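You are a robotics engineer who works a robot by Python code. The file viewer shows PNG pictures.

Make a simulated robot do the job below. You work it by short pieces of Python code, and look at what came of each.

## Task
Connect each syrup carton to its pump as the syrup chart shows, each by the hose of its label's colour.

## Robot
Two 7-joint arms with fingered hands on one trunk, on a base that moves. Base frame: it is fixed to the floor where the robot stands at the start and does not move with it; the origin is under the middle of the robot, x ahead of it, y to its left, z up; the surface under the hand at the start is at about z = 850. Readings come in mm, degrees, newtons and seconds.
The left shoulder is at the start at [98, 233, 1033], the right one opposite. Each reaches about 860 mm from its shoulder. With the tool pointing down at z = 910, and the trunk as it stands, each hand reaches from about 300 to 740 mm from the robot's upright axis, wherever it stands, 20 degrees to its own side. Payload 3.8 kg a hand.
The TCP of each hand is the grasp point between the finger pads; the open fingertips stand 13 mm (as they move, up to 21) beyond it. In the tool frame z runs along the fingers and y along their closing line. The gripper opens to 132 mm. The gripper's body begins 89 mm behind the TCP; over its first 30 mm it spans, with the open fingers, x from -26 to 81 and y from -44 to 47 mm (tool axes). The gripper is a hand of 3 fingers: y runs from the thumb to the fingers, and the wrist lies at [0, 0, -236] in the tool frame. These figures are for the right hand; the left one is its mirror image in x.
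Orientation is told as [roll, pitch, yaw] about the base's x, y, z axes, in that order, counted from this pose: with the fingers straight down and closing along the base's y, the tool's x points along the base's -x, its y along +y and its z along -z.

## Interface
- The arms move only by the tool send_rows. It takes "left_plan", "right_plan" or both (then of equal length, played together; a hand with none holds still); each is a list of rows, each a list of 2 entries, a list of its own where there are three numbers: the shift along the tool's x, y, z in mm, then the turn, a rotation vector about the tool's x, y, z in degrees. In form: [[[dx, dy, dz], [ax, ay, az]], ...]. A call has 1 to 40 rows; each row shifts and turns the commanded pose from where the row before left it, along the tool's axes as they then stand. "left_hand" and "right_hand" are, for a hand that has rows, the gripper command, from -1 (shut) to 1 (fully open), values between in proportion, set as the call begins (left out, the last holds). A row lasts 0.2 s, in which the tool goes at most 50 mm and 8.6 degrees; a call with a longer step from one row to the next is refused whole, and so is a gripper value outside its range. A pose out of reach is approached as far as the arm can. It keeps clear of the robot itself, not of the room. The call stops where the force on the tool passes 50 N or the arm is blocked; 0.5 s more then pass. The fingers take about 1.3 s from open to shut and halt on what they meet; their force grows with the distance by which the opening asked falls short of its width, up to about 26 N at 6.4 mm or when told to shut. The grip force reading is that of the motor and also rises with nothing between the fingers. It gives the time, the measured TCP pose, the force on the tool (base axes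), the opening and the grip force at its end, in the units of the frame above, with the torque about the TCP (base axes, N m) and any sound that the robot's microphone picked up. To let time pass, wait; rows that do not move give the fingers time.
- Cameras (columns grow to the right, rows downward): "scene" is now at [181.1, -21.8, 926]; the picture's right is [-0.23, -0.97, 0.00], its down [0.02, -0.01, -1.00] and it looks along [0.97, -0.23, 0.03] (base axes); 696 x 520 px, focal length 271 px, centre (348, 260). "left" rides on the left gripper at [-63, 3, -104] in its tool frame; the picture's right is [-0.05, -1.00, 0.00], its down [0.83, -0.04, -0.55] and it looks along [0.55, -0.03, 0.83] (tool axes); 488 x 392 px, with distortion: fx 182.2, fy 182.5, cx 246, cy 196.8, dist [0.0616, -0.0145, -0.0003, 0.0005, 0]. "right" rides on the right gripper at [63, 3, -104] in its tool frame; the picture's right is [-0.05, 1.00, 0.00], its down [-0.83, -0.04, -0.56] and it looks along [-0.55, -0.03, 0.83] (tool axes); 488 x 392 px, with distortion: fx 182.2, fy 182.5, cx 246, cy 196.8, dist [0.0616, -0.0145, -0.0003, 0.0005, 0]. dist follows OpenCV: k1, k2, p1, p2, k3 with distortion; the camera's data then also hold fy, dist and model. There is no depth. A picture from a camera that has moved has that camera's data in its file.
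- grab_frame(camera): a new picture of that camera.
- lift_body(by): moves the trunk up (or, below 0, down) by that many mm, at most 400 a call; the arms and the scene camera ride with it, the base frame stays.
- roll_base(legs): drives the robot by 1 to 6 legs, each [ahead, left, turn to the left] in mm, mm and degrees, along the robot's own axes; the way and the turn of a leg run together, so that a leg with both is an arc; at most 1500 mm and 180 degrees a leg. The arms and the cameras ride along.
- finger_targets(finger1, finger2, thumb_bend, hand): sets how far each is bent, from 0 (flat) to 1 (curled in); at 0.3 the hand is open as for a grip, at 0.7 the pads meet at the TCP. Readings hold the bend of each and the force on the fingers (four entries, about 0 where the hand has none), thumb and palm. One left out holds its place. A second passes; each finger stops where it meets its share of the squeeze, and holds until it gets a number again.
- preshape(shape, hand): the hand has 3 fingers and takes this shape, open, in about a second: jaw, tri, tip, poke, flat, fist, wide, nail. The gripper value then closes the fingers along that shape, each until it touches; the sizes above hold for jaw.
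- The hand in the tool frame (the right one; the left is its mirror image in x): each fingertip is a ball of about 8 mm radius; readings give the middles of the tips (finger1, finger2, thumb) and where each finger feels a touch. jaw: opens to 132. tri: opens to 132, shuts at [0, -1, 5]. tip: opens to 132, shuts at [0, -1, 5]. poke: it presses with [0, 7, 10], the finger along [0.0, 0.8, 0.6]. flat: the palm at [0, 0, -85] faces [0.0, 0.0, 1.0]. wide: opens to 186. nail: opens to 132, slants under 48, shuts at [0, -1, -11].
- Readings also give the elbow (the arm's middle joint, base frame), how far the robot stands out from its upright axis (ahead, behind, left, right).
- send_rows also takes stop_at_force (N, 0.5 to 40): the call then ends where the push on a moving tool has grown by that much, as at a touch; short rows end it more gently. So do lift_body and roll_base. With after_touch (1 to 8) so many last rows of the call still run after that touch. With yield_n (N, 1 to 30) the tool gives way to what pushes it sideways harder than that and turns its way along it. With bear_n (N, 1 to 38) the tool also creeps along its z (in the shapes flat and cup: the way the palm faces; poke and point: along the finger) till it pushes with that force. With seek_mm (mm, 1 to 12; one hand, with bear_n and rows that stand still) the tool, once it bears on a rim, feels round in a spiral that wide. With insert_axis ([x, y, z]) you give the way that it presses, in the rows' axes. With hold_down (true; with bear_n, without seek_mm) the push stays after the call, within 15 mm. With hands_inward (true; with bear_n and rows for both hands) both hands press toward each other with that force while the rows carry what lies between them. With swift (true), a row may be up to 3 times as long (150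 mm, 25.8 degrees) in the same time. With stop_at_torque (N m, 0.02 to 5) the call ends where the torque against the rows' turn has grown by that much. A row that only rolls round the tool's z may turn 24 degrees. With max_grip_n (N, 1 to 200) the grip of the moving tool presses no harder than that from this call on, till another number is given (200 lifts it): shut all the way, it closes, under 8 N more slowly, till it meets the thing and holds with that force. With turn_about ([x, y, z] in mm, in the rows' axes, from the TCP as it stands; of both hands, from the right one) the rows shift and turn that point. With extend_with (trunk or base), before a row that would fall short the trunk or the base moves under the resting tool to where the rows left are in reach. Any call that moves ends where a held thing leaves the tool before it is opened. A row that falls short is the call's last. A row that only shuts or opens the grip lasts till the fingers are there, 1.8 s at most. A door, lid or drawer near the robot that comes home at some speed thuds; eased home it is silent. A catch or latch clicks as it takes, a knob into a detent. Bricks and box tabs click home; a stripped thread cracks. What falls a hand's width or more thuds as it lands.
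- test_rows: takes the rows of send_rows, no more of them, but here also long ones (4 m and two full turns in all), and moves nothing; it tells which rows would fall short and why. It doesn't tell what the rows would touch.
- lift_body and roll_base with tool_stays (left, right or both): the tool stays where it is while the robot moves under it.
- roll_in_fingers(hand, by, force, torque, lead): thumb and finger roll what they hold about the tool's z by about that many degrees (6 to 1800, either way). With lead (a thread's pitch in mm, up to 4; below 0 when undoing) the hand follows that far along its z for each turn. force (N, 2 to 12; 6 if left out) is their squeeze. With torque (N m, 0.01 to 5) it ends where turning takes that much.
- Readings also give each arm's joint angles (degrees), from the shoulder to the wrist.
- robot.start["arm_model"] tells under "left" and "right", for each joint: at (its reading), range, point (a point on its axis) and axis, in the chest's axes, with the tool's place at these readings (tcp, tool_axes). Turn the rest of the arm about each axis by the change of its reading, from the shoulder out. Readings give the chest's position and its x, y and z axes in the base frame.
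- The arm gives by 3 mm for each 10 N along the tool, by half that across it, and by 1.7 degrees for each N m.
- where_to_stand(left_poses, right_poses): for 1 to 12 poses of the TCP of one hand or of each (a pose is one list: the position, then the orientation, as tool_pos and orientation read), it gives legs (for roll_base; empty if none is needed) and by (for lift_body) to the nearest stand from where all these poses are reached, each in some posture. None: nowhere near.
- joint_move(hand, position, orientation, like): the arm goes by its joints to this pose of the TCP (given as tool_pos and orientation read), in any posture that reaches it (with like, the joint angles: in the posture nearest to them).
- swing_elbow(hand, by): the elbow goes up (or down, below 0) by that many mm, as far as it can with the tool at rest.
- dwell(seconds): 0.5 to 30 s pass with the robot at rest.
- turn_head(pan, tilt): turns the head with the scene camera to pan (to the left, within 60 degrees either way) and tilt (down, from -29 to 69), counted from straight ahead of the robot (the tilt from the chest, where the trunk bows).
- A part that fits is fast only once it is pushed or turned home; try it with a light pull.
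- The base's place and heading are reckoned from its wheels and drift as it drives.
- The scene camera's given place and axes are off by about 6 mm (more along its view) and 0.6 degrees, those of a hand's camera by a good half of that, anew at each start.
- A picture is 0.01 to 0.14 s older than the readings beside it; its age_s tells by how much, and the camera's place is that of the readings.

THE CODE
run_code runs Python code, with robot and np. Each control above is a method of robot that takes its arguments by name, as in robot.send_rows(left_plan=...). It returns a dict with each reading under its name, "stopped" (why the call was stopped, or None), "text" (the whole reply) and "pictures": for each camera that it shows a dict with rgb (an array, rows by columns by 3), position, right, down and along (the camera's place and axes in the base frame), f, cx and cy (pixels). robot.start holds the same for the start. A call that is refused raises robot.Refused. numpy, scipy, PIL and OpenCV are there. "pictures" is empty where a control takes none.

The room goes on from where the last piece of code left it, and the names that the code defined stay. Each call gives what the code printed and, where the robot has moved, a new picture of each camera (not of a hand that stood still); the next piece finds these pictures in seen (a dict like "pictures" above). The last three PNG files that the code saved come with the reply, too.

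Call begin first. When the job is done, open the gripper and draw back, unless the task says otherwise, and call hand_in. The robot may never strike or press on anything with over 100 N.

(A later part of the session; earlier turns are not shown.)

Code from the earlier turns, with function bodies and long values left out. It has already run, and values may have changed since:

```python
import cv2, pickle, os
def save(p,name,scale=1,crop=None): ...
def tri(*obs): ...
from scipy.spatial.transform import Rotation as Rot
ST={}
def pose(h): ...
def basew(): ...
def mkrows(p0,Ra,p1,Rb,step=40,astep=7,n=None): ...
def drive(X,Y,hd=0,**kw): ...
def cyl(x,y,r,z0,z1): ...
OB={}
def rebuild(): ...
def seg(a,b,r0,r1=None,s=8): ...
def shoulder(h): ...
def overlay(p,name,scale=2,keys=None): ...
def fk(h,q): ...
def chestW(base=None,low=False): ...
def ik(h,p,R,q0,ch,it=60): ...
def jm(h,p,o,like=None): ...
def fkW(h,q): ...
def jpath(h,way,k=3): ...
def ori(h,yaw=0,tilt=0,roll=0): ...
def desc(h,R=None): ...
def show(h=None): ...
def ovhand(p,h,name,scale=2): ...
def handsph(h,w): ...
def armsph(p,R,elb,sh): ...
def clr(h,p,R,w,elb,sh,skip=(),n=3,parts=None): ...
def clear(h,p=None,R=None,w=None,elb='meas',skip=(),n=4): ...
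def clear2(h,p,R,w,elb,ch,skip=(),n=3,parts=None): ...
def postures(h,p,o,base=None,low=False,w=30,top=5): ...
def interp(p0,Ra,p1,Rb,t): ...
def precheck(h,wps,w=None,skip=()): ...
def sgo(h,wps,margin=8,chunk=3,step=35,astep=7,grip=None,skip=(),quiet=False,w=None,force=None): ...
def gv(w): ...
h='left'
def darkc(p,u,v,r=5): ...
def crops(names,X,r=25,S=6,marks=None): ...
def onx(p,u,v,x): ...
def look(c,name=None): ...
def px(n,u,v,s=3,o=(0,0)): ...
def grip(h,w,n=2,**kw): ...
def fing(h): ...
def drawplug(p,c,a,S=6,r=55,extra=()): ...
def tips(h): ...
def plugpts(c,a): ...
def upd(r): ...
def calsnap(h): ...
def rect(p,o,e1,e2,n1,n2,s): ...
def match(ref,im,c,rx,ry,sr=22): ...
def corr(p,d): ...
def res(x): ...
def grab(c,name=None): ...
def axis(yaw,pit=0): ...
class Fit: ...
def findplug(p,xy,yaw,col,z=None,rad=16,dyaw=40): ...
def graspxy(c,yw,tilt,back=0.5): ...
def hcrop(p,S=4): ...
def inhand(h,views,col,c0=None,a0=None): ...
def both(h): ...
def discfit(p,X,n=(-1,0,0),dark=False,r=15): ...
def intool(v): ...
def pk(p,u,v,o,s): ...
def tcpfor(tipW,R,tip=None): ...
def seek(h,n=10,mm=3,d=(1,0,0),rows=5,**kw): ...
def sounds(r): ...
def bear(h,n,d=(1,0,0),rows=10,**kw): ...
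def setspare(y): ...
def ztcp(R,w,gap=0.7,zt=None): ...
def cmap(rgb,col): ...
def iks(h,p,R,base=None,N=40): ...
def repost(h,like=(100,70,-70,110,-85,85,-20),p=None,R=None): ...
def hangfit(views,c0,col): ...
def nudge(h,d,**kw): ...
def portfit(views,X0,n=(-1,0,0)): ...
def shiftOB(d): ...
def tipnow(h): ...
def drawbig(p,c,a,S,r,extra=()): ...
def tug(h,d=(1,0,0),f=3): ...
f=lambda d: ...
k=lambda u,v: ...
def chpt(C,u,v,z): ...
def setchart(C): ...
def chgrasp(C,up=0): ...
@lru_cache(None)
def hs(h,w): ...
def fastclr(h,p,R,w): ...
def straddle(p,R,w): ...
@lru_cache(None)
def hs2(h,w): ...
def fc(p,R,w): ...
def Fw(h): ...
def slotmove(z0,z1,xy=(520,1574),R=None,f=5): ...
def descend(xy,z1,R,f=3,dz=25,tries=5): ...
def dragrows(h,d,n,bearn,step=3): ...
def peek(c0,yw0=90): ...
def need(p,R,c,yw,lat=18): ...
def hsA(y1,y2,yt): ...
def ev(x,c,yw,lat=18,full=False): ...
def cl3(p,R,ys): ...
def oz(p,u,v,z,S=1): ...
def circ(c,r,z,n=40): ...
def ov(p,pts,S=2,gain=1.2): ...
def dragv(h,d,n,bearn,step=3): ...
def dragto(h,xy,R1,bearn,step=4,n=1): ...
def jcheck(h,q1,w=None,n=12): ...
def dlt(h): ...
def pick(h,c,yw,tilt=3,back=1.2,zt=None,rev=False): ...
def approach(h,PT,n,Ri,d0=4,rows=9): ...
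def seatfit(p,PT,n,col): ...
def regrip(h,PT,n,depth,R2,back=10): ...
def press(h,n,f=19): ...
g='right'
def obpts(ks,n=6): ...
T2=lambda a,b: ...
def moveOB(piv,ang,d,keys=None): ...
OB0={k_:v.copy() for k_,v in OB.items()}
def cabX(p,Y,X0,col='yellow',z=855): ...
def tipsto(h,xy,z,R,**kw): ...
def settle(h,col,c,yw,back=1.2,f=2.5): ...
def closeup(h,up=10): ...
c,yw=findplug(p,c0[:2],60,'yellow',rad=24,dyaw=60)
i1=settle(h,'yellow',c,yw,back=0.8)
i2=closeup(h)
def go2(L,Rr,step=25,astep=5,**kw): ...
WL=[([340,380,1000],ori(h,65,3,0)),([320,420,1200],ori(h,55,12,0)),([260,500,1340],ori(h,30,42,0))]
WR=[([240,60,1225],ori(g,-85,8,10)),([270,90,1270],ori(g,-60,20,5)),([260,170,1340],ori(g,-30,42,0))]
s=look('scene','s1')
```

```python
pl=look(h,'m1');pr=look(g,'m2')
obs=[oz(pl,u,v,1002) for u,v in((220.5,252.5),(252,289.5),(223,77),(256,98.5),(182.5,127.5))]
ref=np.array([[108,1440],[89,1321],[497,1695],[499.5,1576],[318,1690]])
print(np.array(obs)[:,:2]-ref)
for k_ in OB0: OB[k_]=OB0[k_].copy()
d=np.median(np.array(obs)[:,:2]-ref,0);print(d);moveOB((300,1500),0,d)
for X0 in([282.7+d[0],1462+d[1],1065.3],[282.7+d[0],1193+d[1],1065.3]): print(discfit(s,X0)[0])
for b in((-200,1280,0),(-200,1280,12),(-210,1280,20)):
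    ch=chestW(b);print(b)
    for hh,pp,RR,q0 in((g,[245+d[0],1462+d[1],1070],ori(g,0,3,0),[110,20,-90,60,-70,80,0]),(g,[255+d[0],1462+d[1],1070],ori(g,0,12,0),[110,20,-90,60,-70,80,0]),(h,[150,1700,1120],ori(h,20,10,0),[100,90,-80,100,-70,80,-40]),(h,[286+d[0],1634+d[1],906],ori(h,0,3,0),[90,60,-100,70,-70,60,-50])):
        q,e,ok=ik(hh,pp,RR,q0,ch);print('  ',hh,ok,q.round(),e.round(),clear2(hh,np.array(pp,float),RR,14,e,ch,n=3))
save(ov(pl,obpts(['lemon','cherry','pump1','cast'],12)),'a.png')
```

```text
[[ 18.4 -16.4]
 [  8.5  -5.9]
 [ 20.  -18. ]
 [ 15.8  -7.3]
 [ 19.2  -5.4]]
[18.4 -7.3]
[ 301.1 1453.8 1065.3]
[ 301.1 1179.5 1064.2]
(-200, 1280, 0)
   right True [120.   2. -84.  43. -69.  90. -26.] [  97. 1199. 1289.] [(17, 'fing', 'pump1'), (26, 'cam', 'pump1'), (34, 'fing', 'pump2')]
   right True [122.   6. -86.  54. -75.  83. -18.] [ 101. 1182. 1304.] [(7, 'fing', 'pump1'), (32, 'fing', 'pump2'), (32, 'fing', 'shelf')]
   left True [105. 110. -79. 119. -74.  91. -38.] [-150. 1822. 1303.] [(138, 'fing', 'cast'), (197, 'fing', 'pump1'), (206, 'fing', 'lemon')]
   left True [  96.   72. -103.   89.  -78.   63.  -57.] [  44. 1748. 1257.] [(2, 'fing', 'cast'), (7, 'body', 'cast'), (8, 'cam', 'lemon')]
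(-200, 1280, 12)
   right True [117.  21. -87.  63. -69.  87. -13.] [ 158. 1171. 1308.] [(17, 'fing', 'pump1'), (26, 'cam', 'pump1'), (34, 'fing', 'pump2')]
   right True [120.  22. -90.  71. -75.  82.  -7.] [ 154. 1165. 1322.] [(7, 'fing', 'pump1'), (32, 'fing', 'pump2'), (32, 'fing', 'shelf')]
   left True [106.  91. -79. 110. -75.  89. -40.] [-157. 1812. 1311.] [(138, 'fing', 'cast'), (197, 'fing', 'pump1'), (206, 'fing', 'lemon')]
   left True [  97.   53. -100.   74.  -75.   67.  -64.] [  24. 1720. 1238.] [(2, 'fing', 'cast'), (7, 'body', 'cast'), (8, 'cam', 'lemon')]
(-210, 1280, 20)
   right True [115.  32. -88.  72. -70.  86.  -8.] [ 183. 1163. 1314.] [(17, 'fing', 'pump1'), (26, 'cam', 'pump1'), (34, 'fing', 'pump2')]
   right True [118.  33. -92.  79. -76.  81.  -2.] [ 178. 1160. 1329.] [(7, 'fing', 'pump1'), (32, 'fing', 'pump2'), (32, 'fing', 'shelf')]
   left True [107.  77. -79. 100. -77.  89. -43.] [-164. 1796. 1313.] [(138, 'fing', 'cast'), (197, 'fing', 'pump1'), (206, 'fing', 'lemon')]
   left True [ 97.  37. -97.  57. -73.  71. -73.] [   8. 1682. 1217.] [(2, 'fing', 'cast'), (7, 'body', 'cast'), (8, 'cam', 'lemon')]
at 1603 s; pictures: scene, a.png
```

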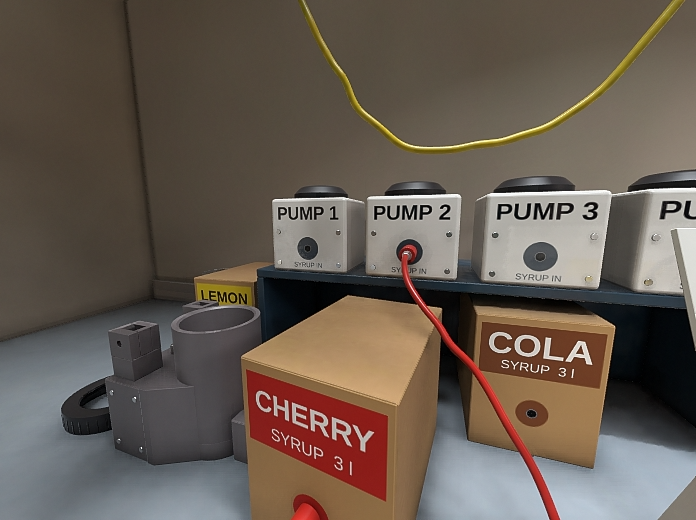

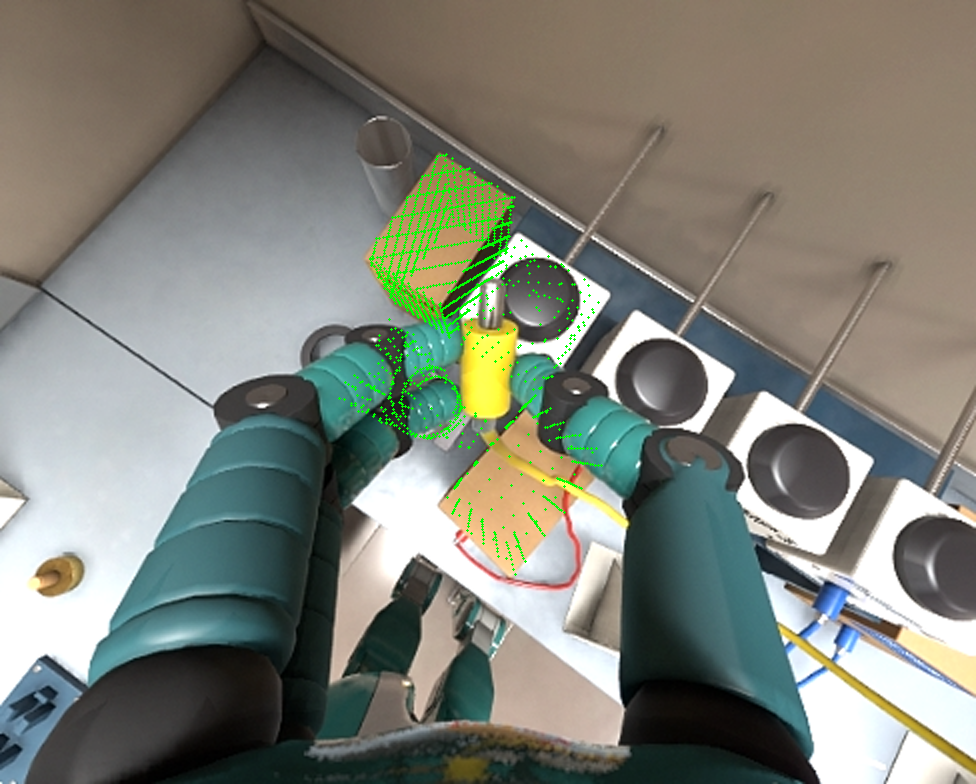

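```python
drive(-195,1278,12);dlt(h);dlt(g)
s0=look('scene','s0')
WL=[([200,1650,1320],ori(h,35,35,0)),([160,1770,1260],ori(h,40,25,0)),([150,1790,1230],ori(h,40,22,0))]
WR=[([200,1320,1280],ori(g,-5,30,0)),([190,1440,1130],ori(g,0,28,0)),([225,1452,1070],ori(g,0,30,0))]
print(precheck(h,WL,14));print(precheck(g,WR,14))
for a,b in zip(WL,WR):
    assert go2(a,b);dlt(h);dlt(g)
upd(robot.dwell(seconds=.5));v=look(g,'m2');s=look('scene','s1')
PT,im=portfit([v,s0],[298,1453,1065.3]);save(im,'a.png');show(g);show(h)
```

```text
base [-192.  1278.7   12.4] None
  w 13.1 ff [2.6, 2.4, 4.8] touch-tip [[1.5, -6.2, 0.6], [0.3, -5.9, 0.5], [0.5, 7.3, 2.4]]
  w 14.9 ff [2.2, 2.6, 4.8] touch-tip [[-0.6, -6.6, 0.1], [0.4, -6.3, 0.2], [0.4, 4.9, 0.0]]
([((206, 'fing', 'pump1'), [136.0, 78.0, -86.0, 101.0, -84.0, 99.0, -19.0]), ((244, 'fing', 'pump1'), [129.0, 92.0, -90.0, 98.0, -82.0, 98.0, -32.0]), ((281, 'fing', 'cast'), [126.0, 95.0, -92.0, 99.0, -81.0, 96.0, -34.0])], 0)
([((157, 'fing', 'pump2'), [142.0, 48.0, -83.0, 101.0, -71.0, 97.0, 8.0]), ((90, 'fing', 'pump1'), [132.0, 27.0, -89.0, 97.0, -82.0, 83.0, 19.0]), ((54, 'fing', 'cherry'), [127.0, 23.0, -95.0, 94.0, -89.0, 78.0, 20.0])], 0)
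go2 None [2.3 3.7] span 333 []
  w 12.4 ff [2.5, 2.4, 4.8] touch-tip [[0.8, -5.9, 1.5], [-0.4, -5.0, 1.7], [-0.2, 6.3, 1.5]]
  w 14.9 ff [2.3, 2.5, 4.8] touch-tip [[-1.2, -6.4, -0.3], [0.2, -7.2, -0.2], [-0.5, 5.3, -0.2]]
go2 None [1.1 1. ] span 357 []
  w 12.4 ff [2.5, 2.3, 4.8] touch-tip [[2.1, -6.0, 1.1], [-0.2, -5.9, 0.7], [0.0, 6.2, 2.0]]
  w 14.9 ff [2.2, 2.6, 4.7] touch-tip [[-0.8, -7.6, 0.4], [1.5, -5.8, -0.1], [1.1, 5.7, -0.1]]
go2 None [2.9 1.4] span 383 []
  w 12.4 ff [2.6, 2.4, 4.8] touch-tip [[1.9, -6.1, 0.9], [0.1, -6.0, 1.0], [0.1, 6.3, 2.9]]
  w 14.9 ff [2.2, 2.6, 4.6] touch-tip [[-0.4, -5.9, 0.2], [0.2, -6.5, -0.8], [1.2, 5.2, -1.0]]
port [ 299.2 1452.9 1065.4] [0.6, 0.6]
right pos [ 226.2 1452.  1069.9] yaw/tilt/roll [ 0.1 30.   0.3] F [0.2 0.2 0.8] w 15.0 gf 5.6 elb [ 141. 1166. 1362.] q [126.  23. -94.  95. -90.  78.  20.]
    clear [(53, 'fing', 'cherry'), (54, 'fing', 'pump1'), (64, 'fing', 'cast')]
left pos [ 147.3 1790.  1231.5] yaw/tilt/roll [39.8 22.2  0.1] F [-1.1 -0.9 -1.4] w 12.4 gf 4.9 elb [-187. 1802. 1344.] q [125.  95. -90.  99. -82.  96. -34.]
    clear [(282, 'fing', 'cast'), (295, 'fing', 'lemon'), (298, 'fing', 'pump1')]
at 1616 s; pictures: scene, right, left, a.png
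```

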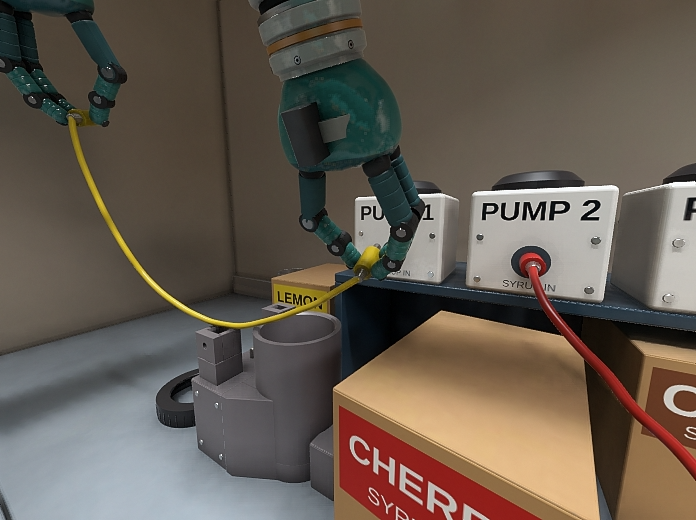

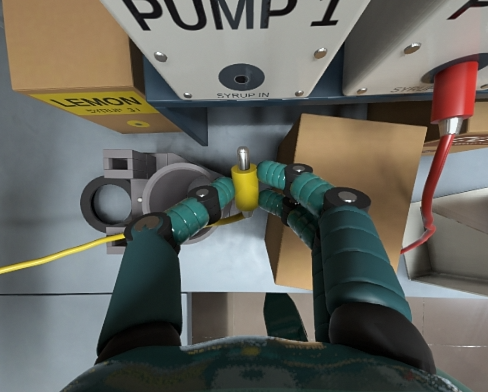

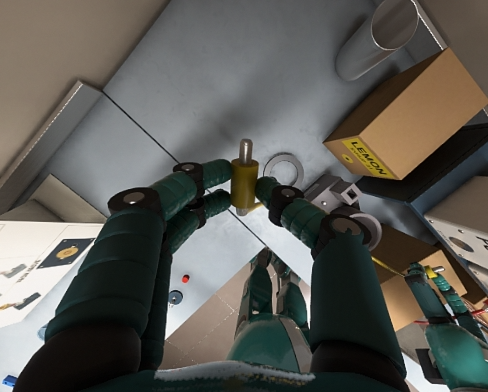

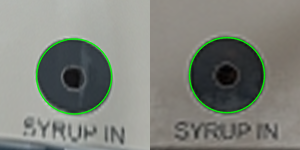

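```python
p0,R=pose(g);l=look(h,'m3')
cT0=np.array([-0.5,0,4.8]);aT0=np.array([1,0,0.05])
cT,aT=inhand(g,[(v,p0,R),(s,p0,R),(l,p0,R)],'yellow',c0=cT0,a0=aT0);print(cT,aT,cT+29*aT)
save(np.hstack([drawplug(q_,p0+R@cT,R@aT,S_,r_) for q_,S_,r_ in((s,10,27),(v,6,45),(l,15,18))]),'a.png')
```

```text
[ 0.2 -1.9  4.2] [ 0.9 -0.1  0.4] [26.5 -6.2 15.6]
at 1616 s; pictures: scene, a.png
```

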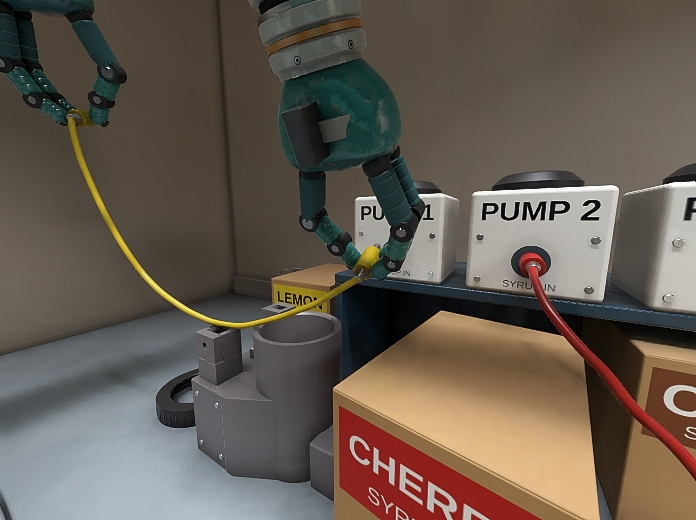

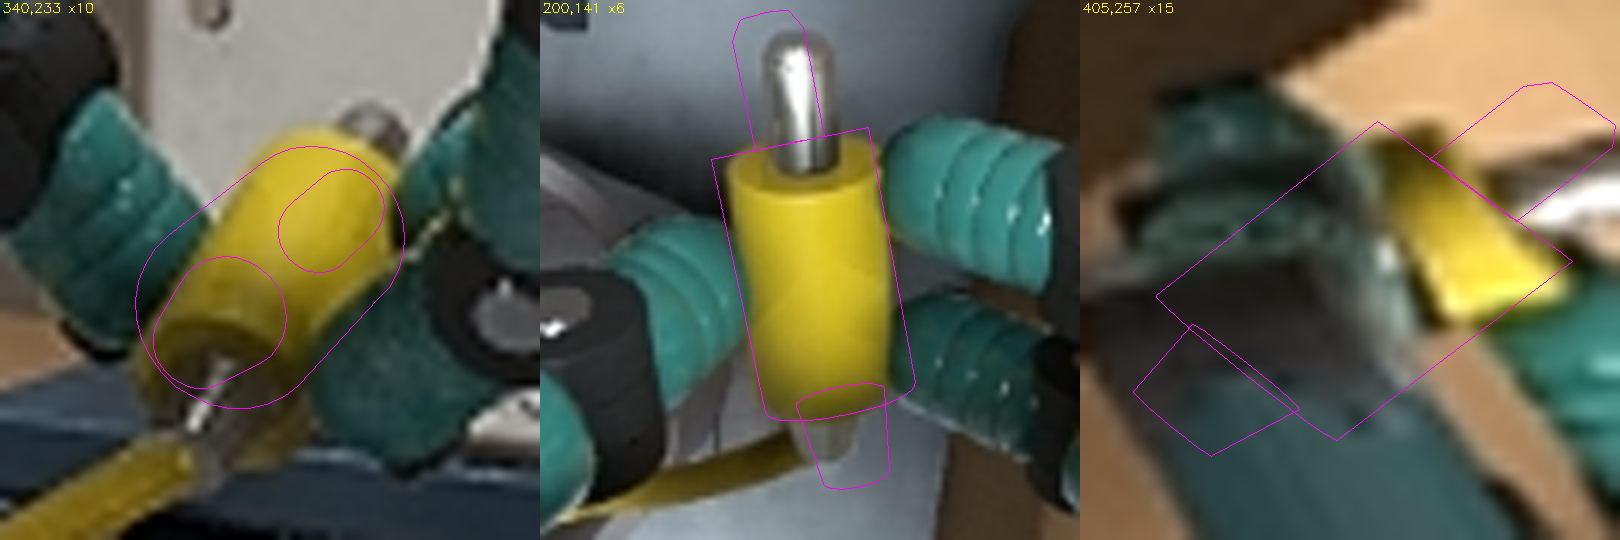

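```python
def manual(hh,a,b):
    (pa,oa,Sa,A),(pb,ob,Sb,B)=a,b;p0,R=pose(hh);out=[]
    for u,v_ in zip(A,B):
        X,e=tri(pk(pa,*u,oa,Sa),pk(pb,*v_,ob,Sb));out.append(R.T@(X-p0));print(out[-1],e)
    a_=out[-2]-out[-1];L=np.linalg.norm(a_);a_/=L;print('len %.1f'%L,'yaw in tool %.1f pitch %.1f'%(np.degrees(np.arcsin(a_[1])),np.degrees(np.arcsin(a_[2]))),'tip',out[-2]+14*a_)
    return out,a_
o_,aT=manual(g,(s,(340,233),10,[(377,128),(320,205),(220,385)]),(v,(200,141),6,[(259,45),(265,168),(282,393)]))
cT=(o_[1]+o_[2])/2
save(np.hstack([drawplug(q_,p0+R@cT,R@aT,S_,r_) for q_,S_,r_ in((s,10,27),(v,6,45),(l,15,18))]),'a.png')
```

```text
[26.5 -1.8  5.9] [0.4, 0.4]
[12.7 -2.4  5.5] [0.0, 0.0]
[-16.8  -1.4   4.1] [0.7, 0.7]
len 29.6 yaw in tool -2.0 pitch 2.8 tip [26.7 -2.9  6.2]
at 1616 s; pictures: a.png
```

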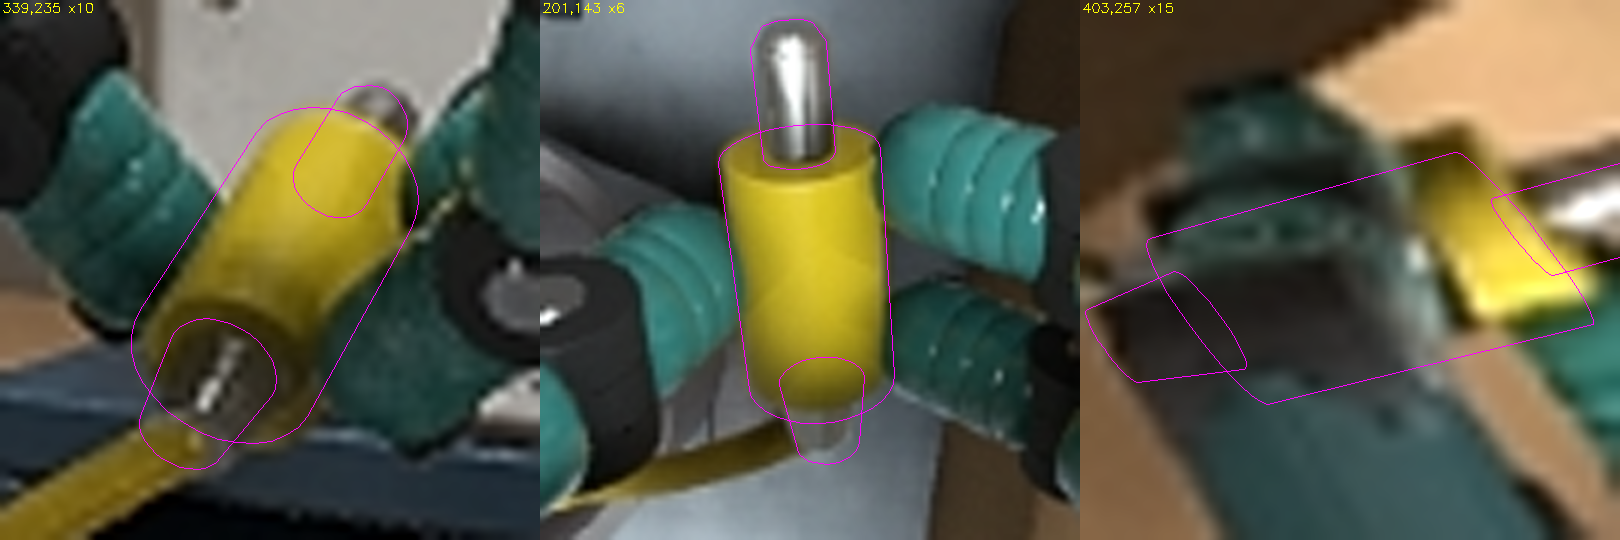

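```python
TIP=np.array([26.6,-2.2,6.0]);Ri=ori(g,-2,3,0);nP=axis(0)
assert go2(([215,1790,1200],ori(h,40,18,0)),(tcpfor(PT-22*nP,Ri),Ri),step=15,astep=4)
approach(g,PT,nP,Ri)
s=look('scene','s1');l=look(h,'m3');i1=np.hstack([drawplug(s,tipnow(g)-29*nP,nP,10,27,[PT]),drawplug(l,tipnow(g)-29*nP,nP,15,18,[PT])]);save(i1,'a.png');dlt(h)
```

```text
go2 None [0.6 1.6] span 365 []
err [ 0.  -0.1  1.7]
[ 2.5 -0.6 -1.7]
True [ 5.6 -0.4  1. ] depth 5.6 [ 0.3  0.5 -0.5]
  w 15.1 ff [2.1, 2.2, 4.3] touch-tip [[0.8, -7.3, 0.0], [-0.2, -7.0, -0.2], [0.4, 6.3, 0.2]]
  w 12.0 ff [3.1, 2.1, 5.2] touch-tip [[1.3, -6.2, 0.6], [0.3, -6.6, 1.5], [-0.2, 5.8, 1.0]]
at 1624 s; pictures: scene, right, left, a.png
```

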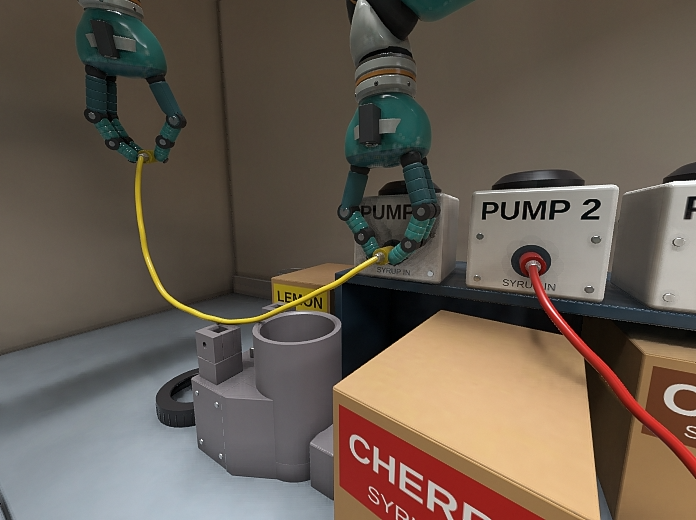

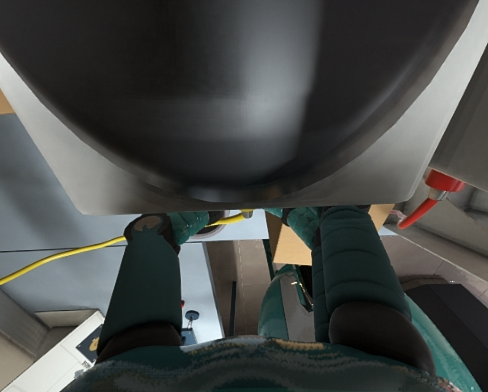

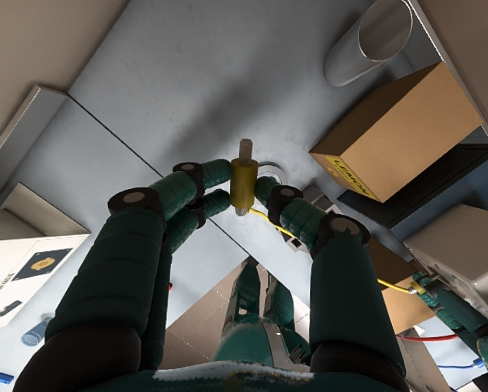

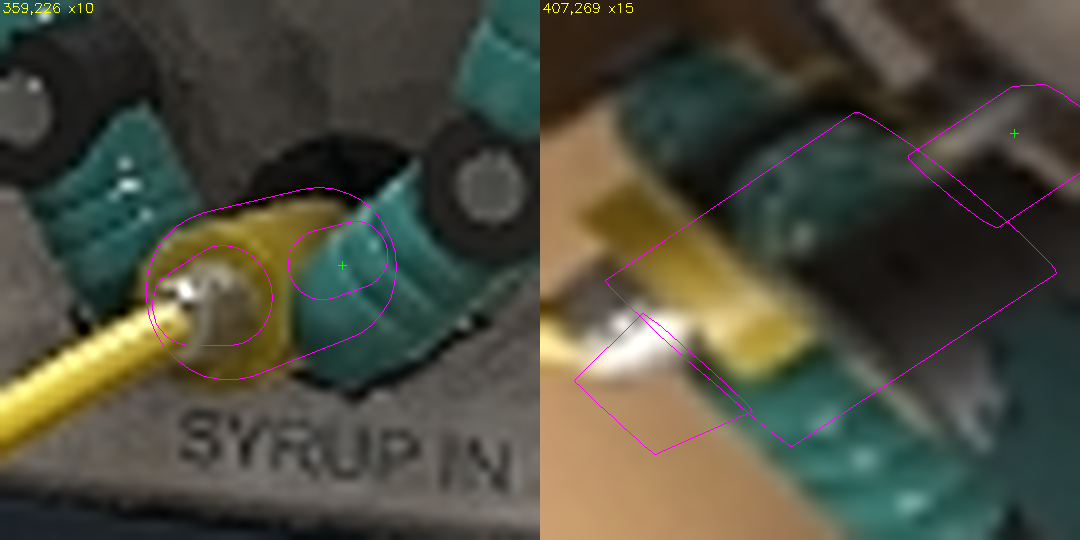

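```python
r=seek(g,9,2,max_grip_n=9,right_hand=-1);print(tipnow(g)-PT,Fw(g));dlt(g);print(ST['right_touch'])
r=bear(g,11,rows=5);print(tipnow(g)-PT,Fw(g));dlt(g);dlt(h)
s=look('scene','s1');save(np.hstack([drawplug(s,PT+(x-29)*nP,nP,10,27,[PT]) for x in(6,9)]),'a.png')
```

```text
["right joints allow a turn about the tool's z of: [190.0, -160.0]", 'the right tool went since the first touch: [0.5, -1.4, 1.0]', 'trunk travel left (down, up): [-482.0, -1.0]']
[11.1  0.4  1.8] [-2.7  0.7  1.6]
  w 12.8 ff [6.0, 4.1, 8.5] touch-tip [[-0.1, -5.2, 0.3], [1.6, -6.9, 0.9], [-0.3, 6.0, 1.7]]
[[12.2, 8.5, 5.1], [-10.5, 7.8, 6.5], [-0.8, -9.4, 6.0]]
[]
[10.6  1.6  1. ] [-11.8  -1.4   1.5]
  w 12.9 ff [9.7, 4.2, 7.4] touch-tip [[1.0, -3.2, 0.1], [0.8, -6.5, -0.3], [0.5, 6.8, 0.9]]
  w 12.0 ff [3.1, 2.2, 5.1] touch-tip [[1.5, -5.8, 1.0], [0.0, -5.9, 1.5], [-0.1, 6.1, 1.0]]
at 1643 s; pictures: scene, right, a.png
```

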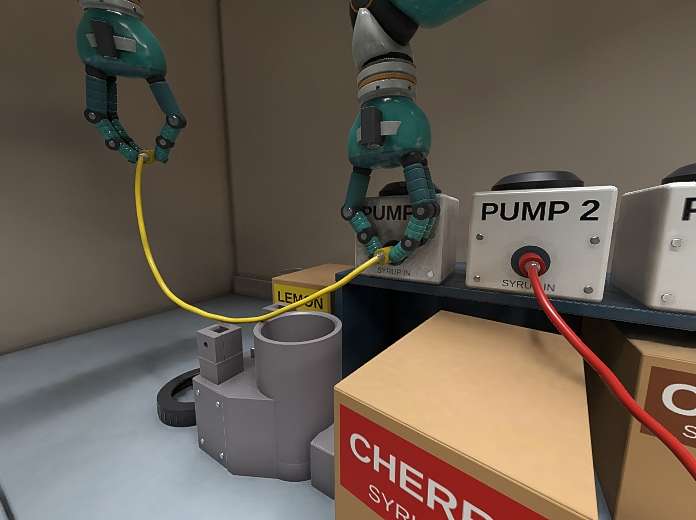

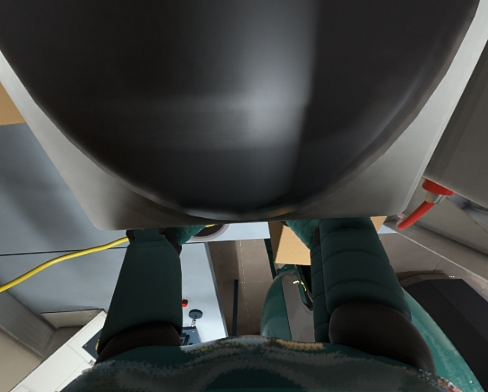

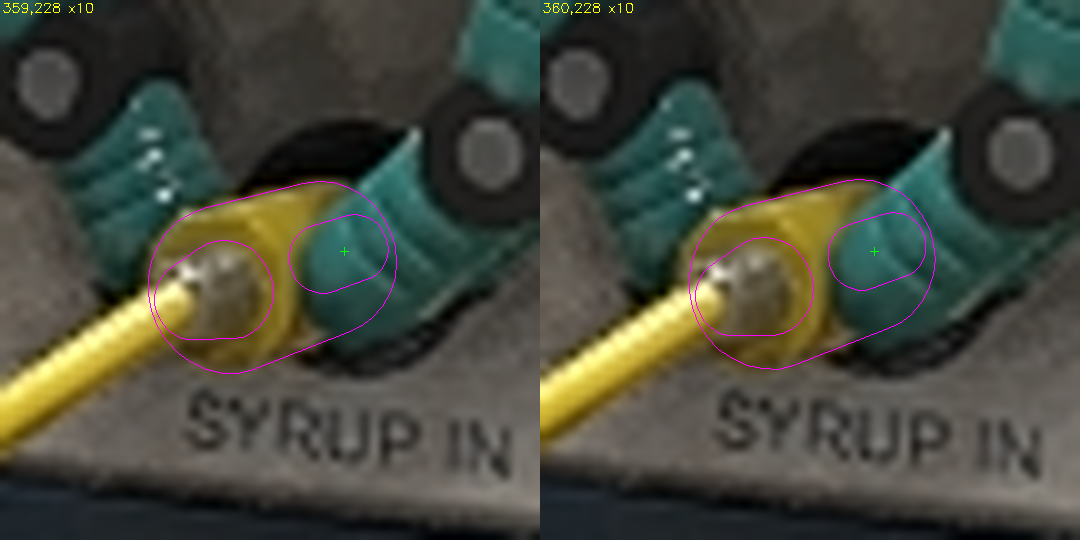

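```python
nudge(g,[-3,0,0]);print(Fw(g),tipnow(g)-PT)
grip(g,30,n=4);s=look('scene','s1');i1=drawplug(s,PT+(9-29)*nP,nP,10,27,[PT])
regrip(g,PT+[0,0.5,0.5],nP,9.5,ori(g,0,12,0),back=10)
v=look(g,'m2');save(i1,'a.png');save(drawplug(v,PT+(9.5-29)*nP,nP,6,45,list(tips(g))),'b.png')
```

```text
[-6.5 -0.   1.2] [10.4  1.5  1. ]
[ 268.7 1453.4 1070.4] [(7, 'fing', 'pump1'), (31, 'fing', 'pump2'), (32, 'fing', 'shelf'), (35, 'cam', 'pump1')]
err [-4.3  0.4  3.3]
[[ 280.  1428.2 1066.9]
 [ 257.3 1428.7 1062.1]
 [ 268.5 1475.4 1065.8]]
at 1651 s; pictures: scene, right, left, a.png, b.png
```

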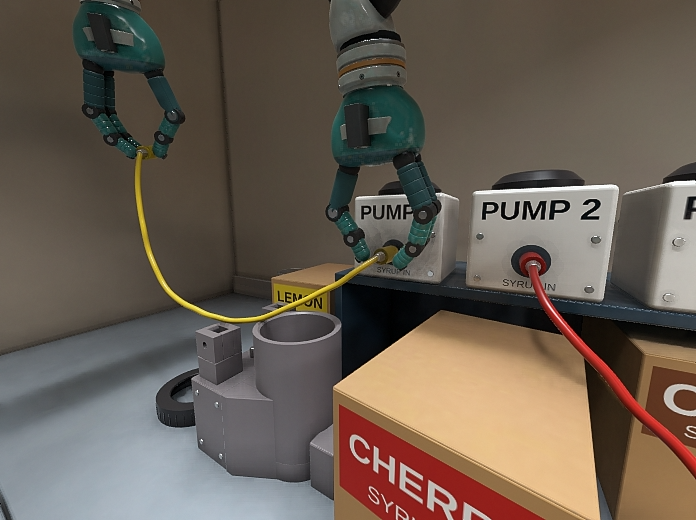

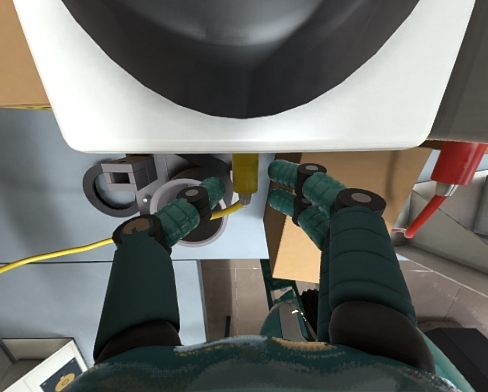

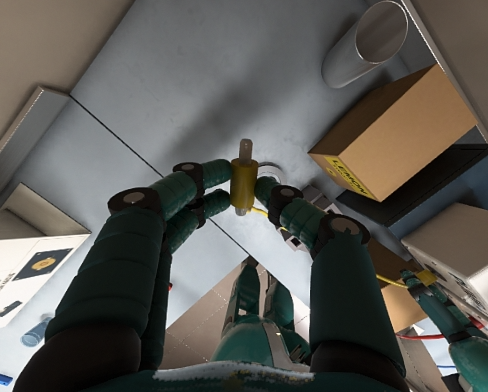

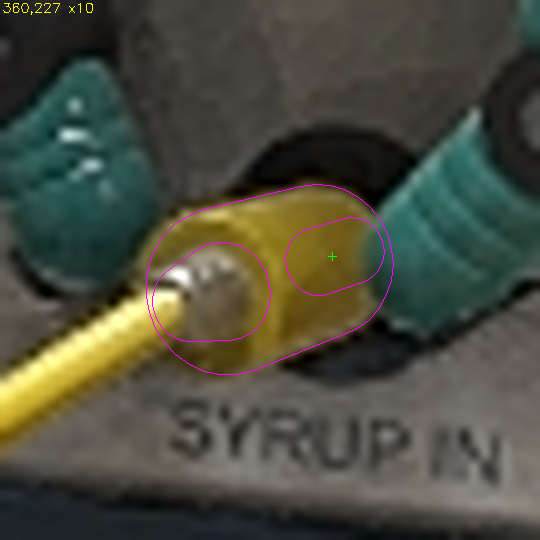

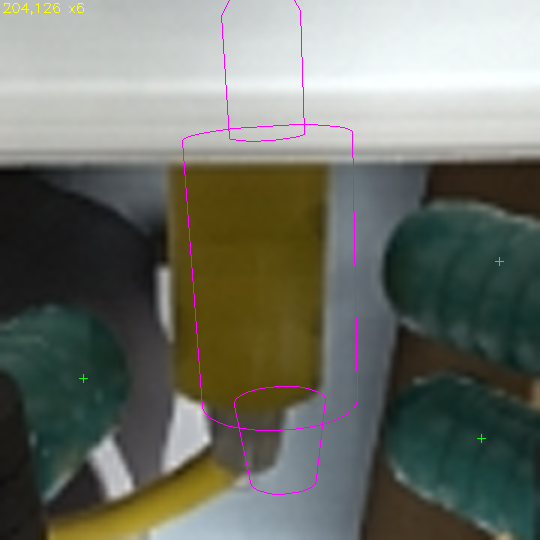

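```python
nudge(g,[2,2.5,0.5])
ok=press(g,nP);print(ok)
if ok: tug(g,nP,f=3)
dlt(h)
```

```text
w 11.0 ff [5.5, 5.3, 10.9] touch-tip [[-0.3, -6.0, 1.3], [1.4, -4.7, 1.4], [-1.7, 5.4, 1.2]]
[ 269.6 1455.4 1071.2] [-0.9 -0.7  0.2]
['heard: snap']
[6.4 0.5 0.4] [-18.4  -3.3   1.8] None
  w 11.8 ff [9.9, 12.8, 15.3] touch-tip [[-1.6, -5.6, 2.2], [3.0, -2.6, 0.9], [-0.7, 6.8, 1.9]]
True
tug (N, mm): [(-14.0, -0.2), (-10.0, -0.4), (-6.6, -0.5), (-3.8, -1.3), (-2.9, -1.4), (-2.2, -1.5), (-0.5, -1.6), (2.6, -1.8), (2.1, -1.9), (4.2, -1.9)]
  w 12.0 ff [3.2, 2.3, 5.2] touch-tip [[2.3, -5.9, 0.3], [0.3, -5.9, 1.5], [-0.3, 6.3, 1.8]]
at 1663 s; pictures: scene, right
```

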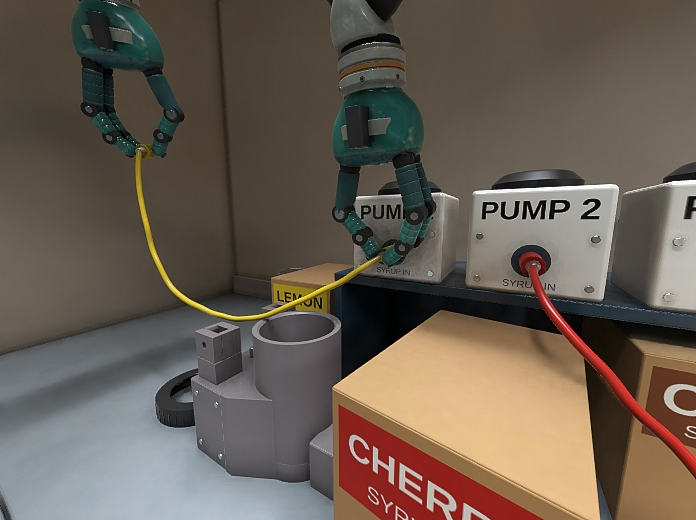

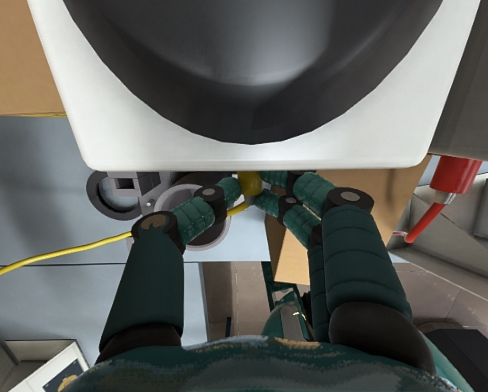

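```python
grip(g,44,n=5)
p0,R=pose(g)
assert sgo(g,[(p0+[-8,0,40],R),([215,1430,1130],ori(g,0,28,0))],margin=3,w=44,step=18,chunk=4)
v=look(g,'m1');i1=drawplug(v,PT+[2.5-15,2,0],nP,6,40)
W=[([215,1480,1150],ori(g,45,55,0))]
print(precheck(g,W,100))
assert sgo(g,W,margin=8,w=100,grip=gv(100),chunk=4)
assert sgo(h,[([200,1770,1130],ori(h,-30,45,0))],margin=8,w=14,step=25,astep=6,chunk=4);dlt(h)
v=look(g,'m2');l=look(h,'m3');save(i1,'a.png');save(cv2.resize(v['rgb'],None,fx=2,fy=2,interpolation=cv2.INTER_CUBIC),'b.png');save(cv2.resize(l['rgb'],None,fx=2,fy=2,interpolation=cv2.INTER_CUBIC),'c.png')
```

```text
right pos [ 213.7 1428.4 1128.9] yaw/tilt/roll [-0.  28.1 -0.1] F [-0.6  0.7  1.1] w 45.0 gf 0.0 elb [ 139. 1139. 1386.] q [129.  29. -88.  97. -84.  84.  16.]
    clear [(66, 'fing', 'pump1'), (70, 'fing', 'pump2'), (108, 'fing', 'cherry')]
([((37, 'fing', 'pump1'), [125.0, 41.0, -90.0, 120.0, -125.0, 59.0, 4.0])], 0)
right pos [ 215.6 1479.6 1150.5] yaw/tilt/roll [44.7 54.8  0.1] F [-0.6 -0.7 -0.5] w 98.8 gf 0.0 elb [ 154. 1070. 1375.] q [ 124.   41.  -90.  120. -125.   60.    4.]
    clear [(38, 'fing', 'pump1'), (66, 'fing', 'pump2'), (109, 'fing', 'shelf')]
left pos [ 201.4 1770.8 1130.2] yaw/tilt/roll [-29.9  44.9   0. ] F [-0.3 -0.3 -0.5] w 11.9 gf 5.3 elb [-241. 1823. 1297.] q [  98.  106.  -90.   98.  -45.   51. -131.]
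    clear [(190, 'fing', 'cast'), (192, 'fing', 'lemon'), (241, 'fing', 'ring')]
  w 11.9 ff [3.1, 2.2, 5.1] touch-tip [[2.0, -5.7, 1.2], [-0.3, -6.3, 1.3], [0.9, 7.3, 0.0]]
at 1678 s; pictures: scene, right, left, a.png, b.png, c.png
```

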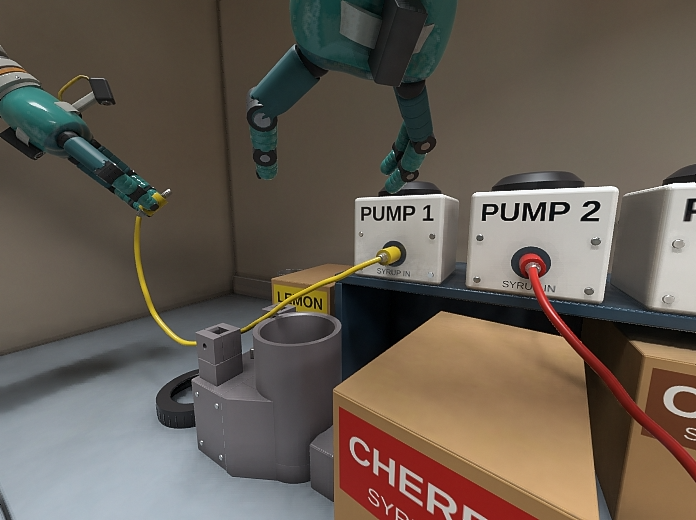

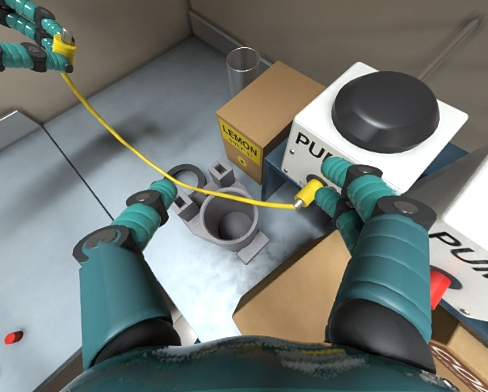

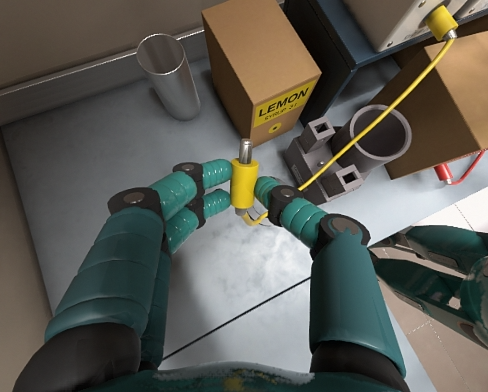

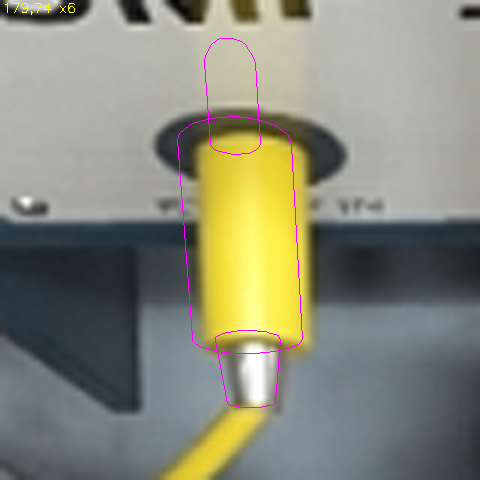

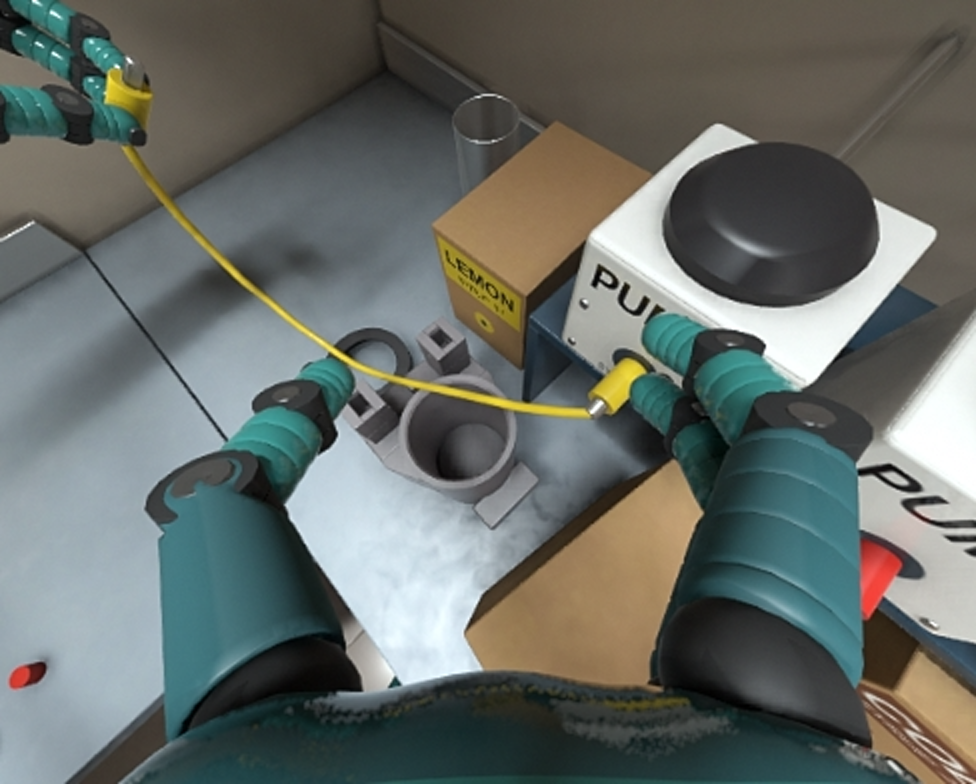

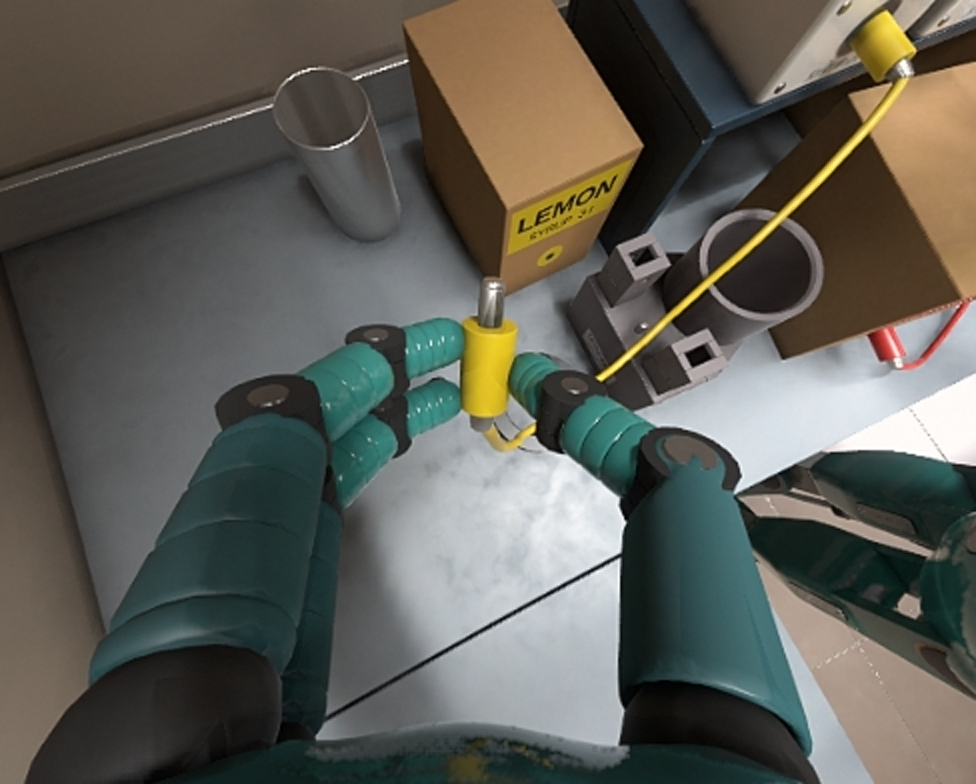

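```python
T2=lambda a,b:tri(px('m3',*a,2),px('m2',*b,2))
for n_,a,b in(('lemFL',(505,203),(433,226)),('lemFR',(641,148),(527,296)),('port',(549,256),(484,323)),('tw++',(616,245),(437,319)),('tw+-',(648,232),(467,347)),('tw--',(670,263),(445,363)),('tw-+',(637,279),(418,333))): print(n_,*T2(a,b))
print('block',oz(l,589,277,938,2),oz(l,570,303,851,2),oz(l,642,406,938,2))
cs=OB['cast'];m=(cs[:,0]>250)&(cs[:,1]>1570);print(cs[m].max(0),[ (z,cs[m&(abs(cs[:,2]-z)<4)].max(0)) for z in(870,900,935,960,985)])
LP,im=portfit([l,v],[334,1625,900.8]);save(im,'a.png')
save(ov(l,obpts(['cast'],2),3)[500:1000,750:1350] if False else ov(l,obpts(['cast'],3),3)[250:700,800:1300],'b.png')
```

```text
lemFL [ 336.2 1679.3 1002.5] [3.3, 3.3]
lemFR [ 334.3 1562.2 1002. ] [1.1, 1.1]
port [ 333.3 1621.1  899.2] [1.7, 1.7]
tw++ [ 274.3 1612.2  989. ] [3.9, 3.9]
tw+- [ 275.7 1577.1  979.9] [4.4, 4.4]
tw-- [ 247.1 1577.8  983.6] [0.8, 0.8]
tw-+ [ 247.6 1612.2  990.3] [1.4, 1.4]
block [ 282.4 1616.   938. ] [ 294.2 1604.7  851. ] [ 157.1 1635.3  938. ]
[ 285.4 1616.7  988. ] [(870, array([ 285.4, 1616.7,  870.4])), (900, array([ 285.4, 1616.7,  901.1])), (935, array([ 285.4, 1616.7,  938. ])), (960, array([ 285.4, 1616.7,  963. ])), (985, array([ 285.4, 1616.7,  988. ]))]
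port [ 332.9 1621.3  900.7] [1.6, 1.6]
at 1678 s; pictures: a.png, b.png
```

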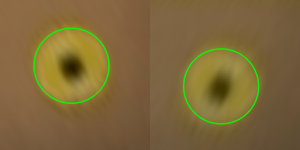

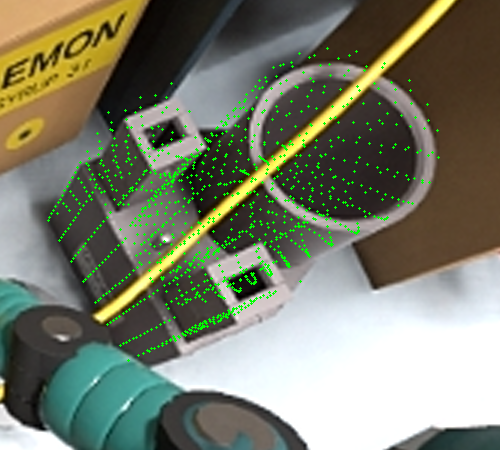

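```python
assert sgo(g,[([170,1420,1170],ori(g,40,50,0))],margin=8,w=100,chunk=4,quiet=True)
W=[([190,1750,1010],ori(h,-25,25,0)),([270,1715,945],ori(h,-30,15,0))]
print(precheck(h,W,14))
for wp in W:
    assert sgo(h,[wp],margin=8,w=14,step=22,astep=6,chunk=4);dlt(h)
v=look(g,'m2');l=look(h,'m3');save(cv2.resize(v['rgb'][:300,100:400],None,fx=3,fy=3,interpolation=cv2.INTER_CUBIC),'b.png');save(ov(l,[[282.4,1616,938],[282.4,1616,851],LP]),'c.png')
```

```text
([((108, 'fing', 'cast'), [96.0, 97.0, -96.0, 104.0, -69.0, 52.0, -106.0]), ((52, 'fing', 'lemon'), [94.0, 73.0, -98.0, 85.0, -70.0, 57.0, -107.0])], 0)
left pos [ 189.2 1750.9 1009.7] yaw/tilt/roll [-25.1  24.8   0. ] F [-0.6  0.3  0. ] w 11.9 gf 5.0 elb [-189. 1820. 1289.] q [  97.   96.  -98.  104.  -69.   52. -107.]
    clear [(109, 'fing', 'cast'), (122, 'fing', 'ring'), (141, 'fing', 'lemon')]
  w 11.9 ff [3.1, 2.4, 5.1] touch-tip [[1.7, -5.6, 0.0], [0.6, -6.2, 1.6], [-0.1, 8.3, 0.9]]
left pos [ 270.3 1714.9  942.7] yaw/tilt/roll [-30.   15.   -0.3] F [ 1.   0.7 -0.2] w 11.9 gf 5.3 elb [ -62. 1787. 1266.] q [  96.   73. -101.   85.  -69.   56. -108.]
    clear [(52, 'fing', 'lemon'), (56, 'fing', 'cast'), (57, 'fing', 'ring')]
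  w 11.9 ff [3.0, 2.3, 5.0] touch-tip [[1.3, -5.9, 0.9], [0.0, -5.3, 1.0], [-0.6, 6.9, 1.1]]
at 1685 s; pictures: scene, right, left, b.png, c.png
```

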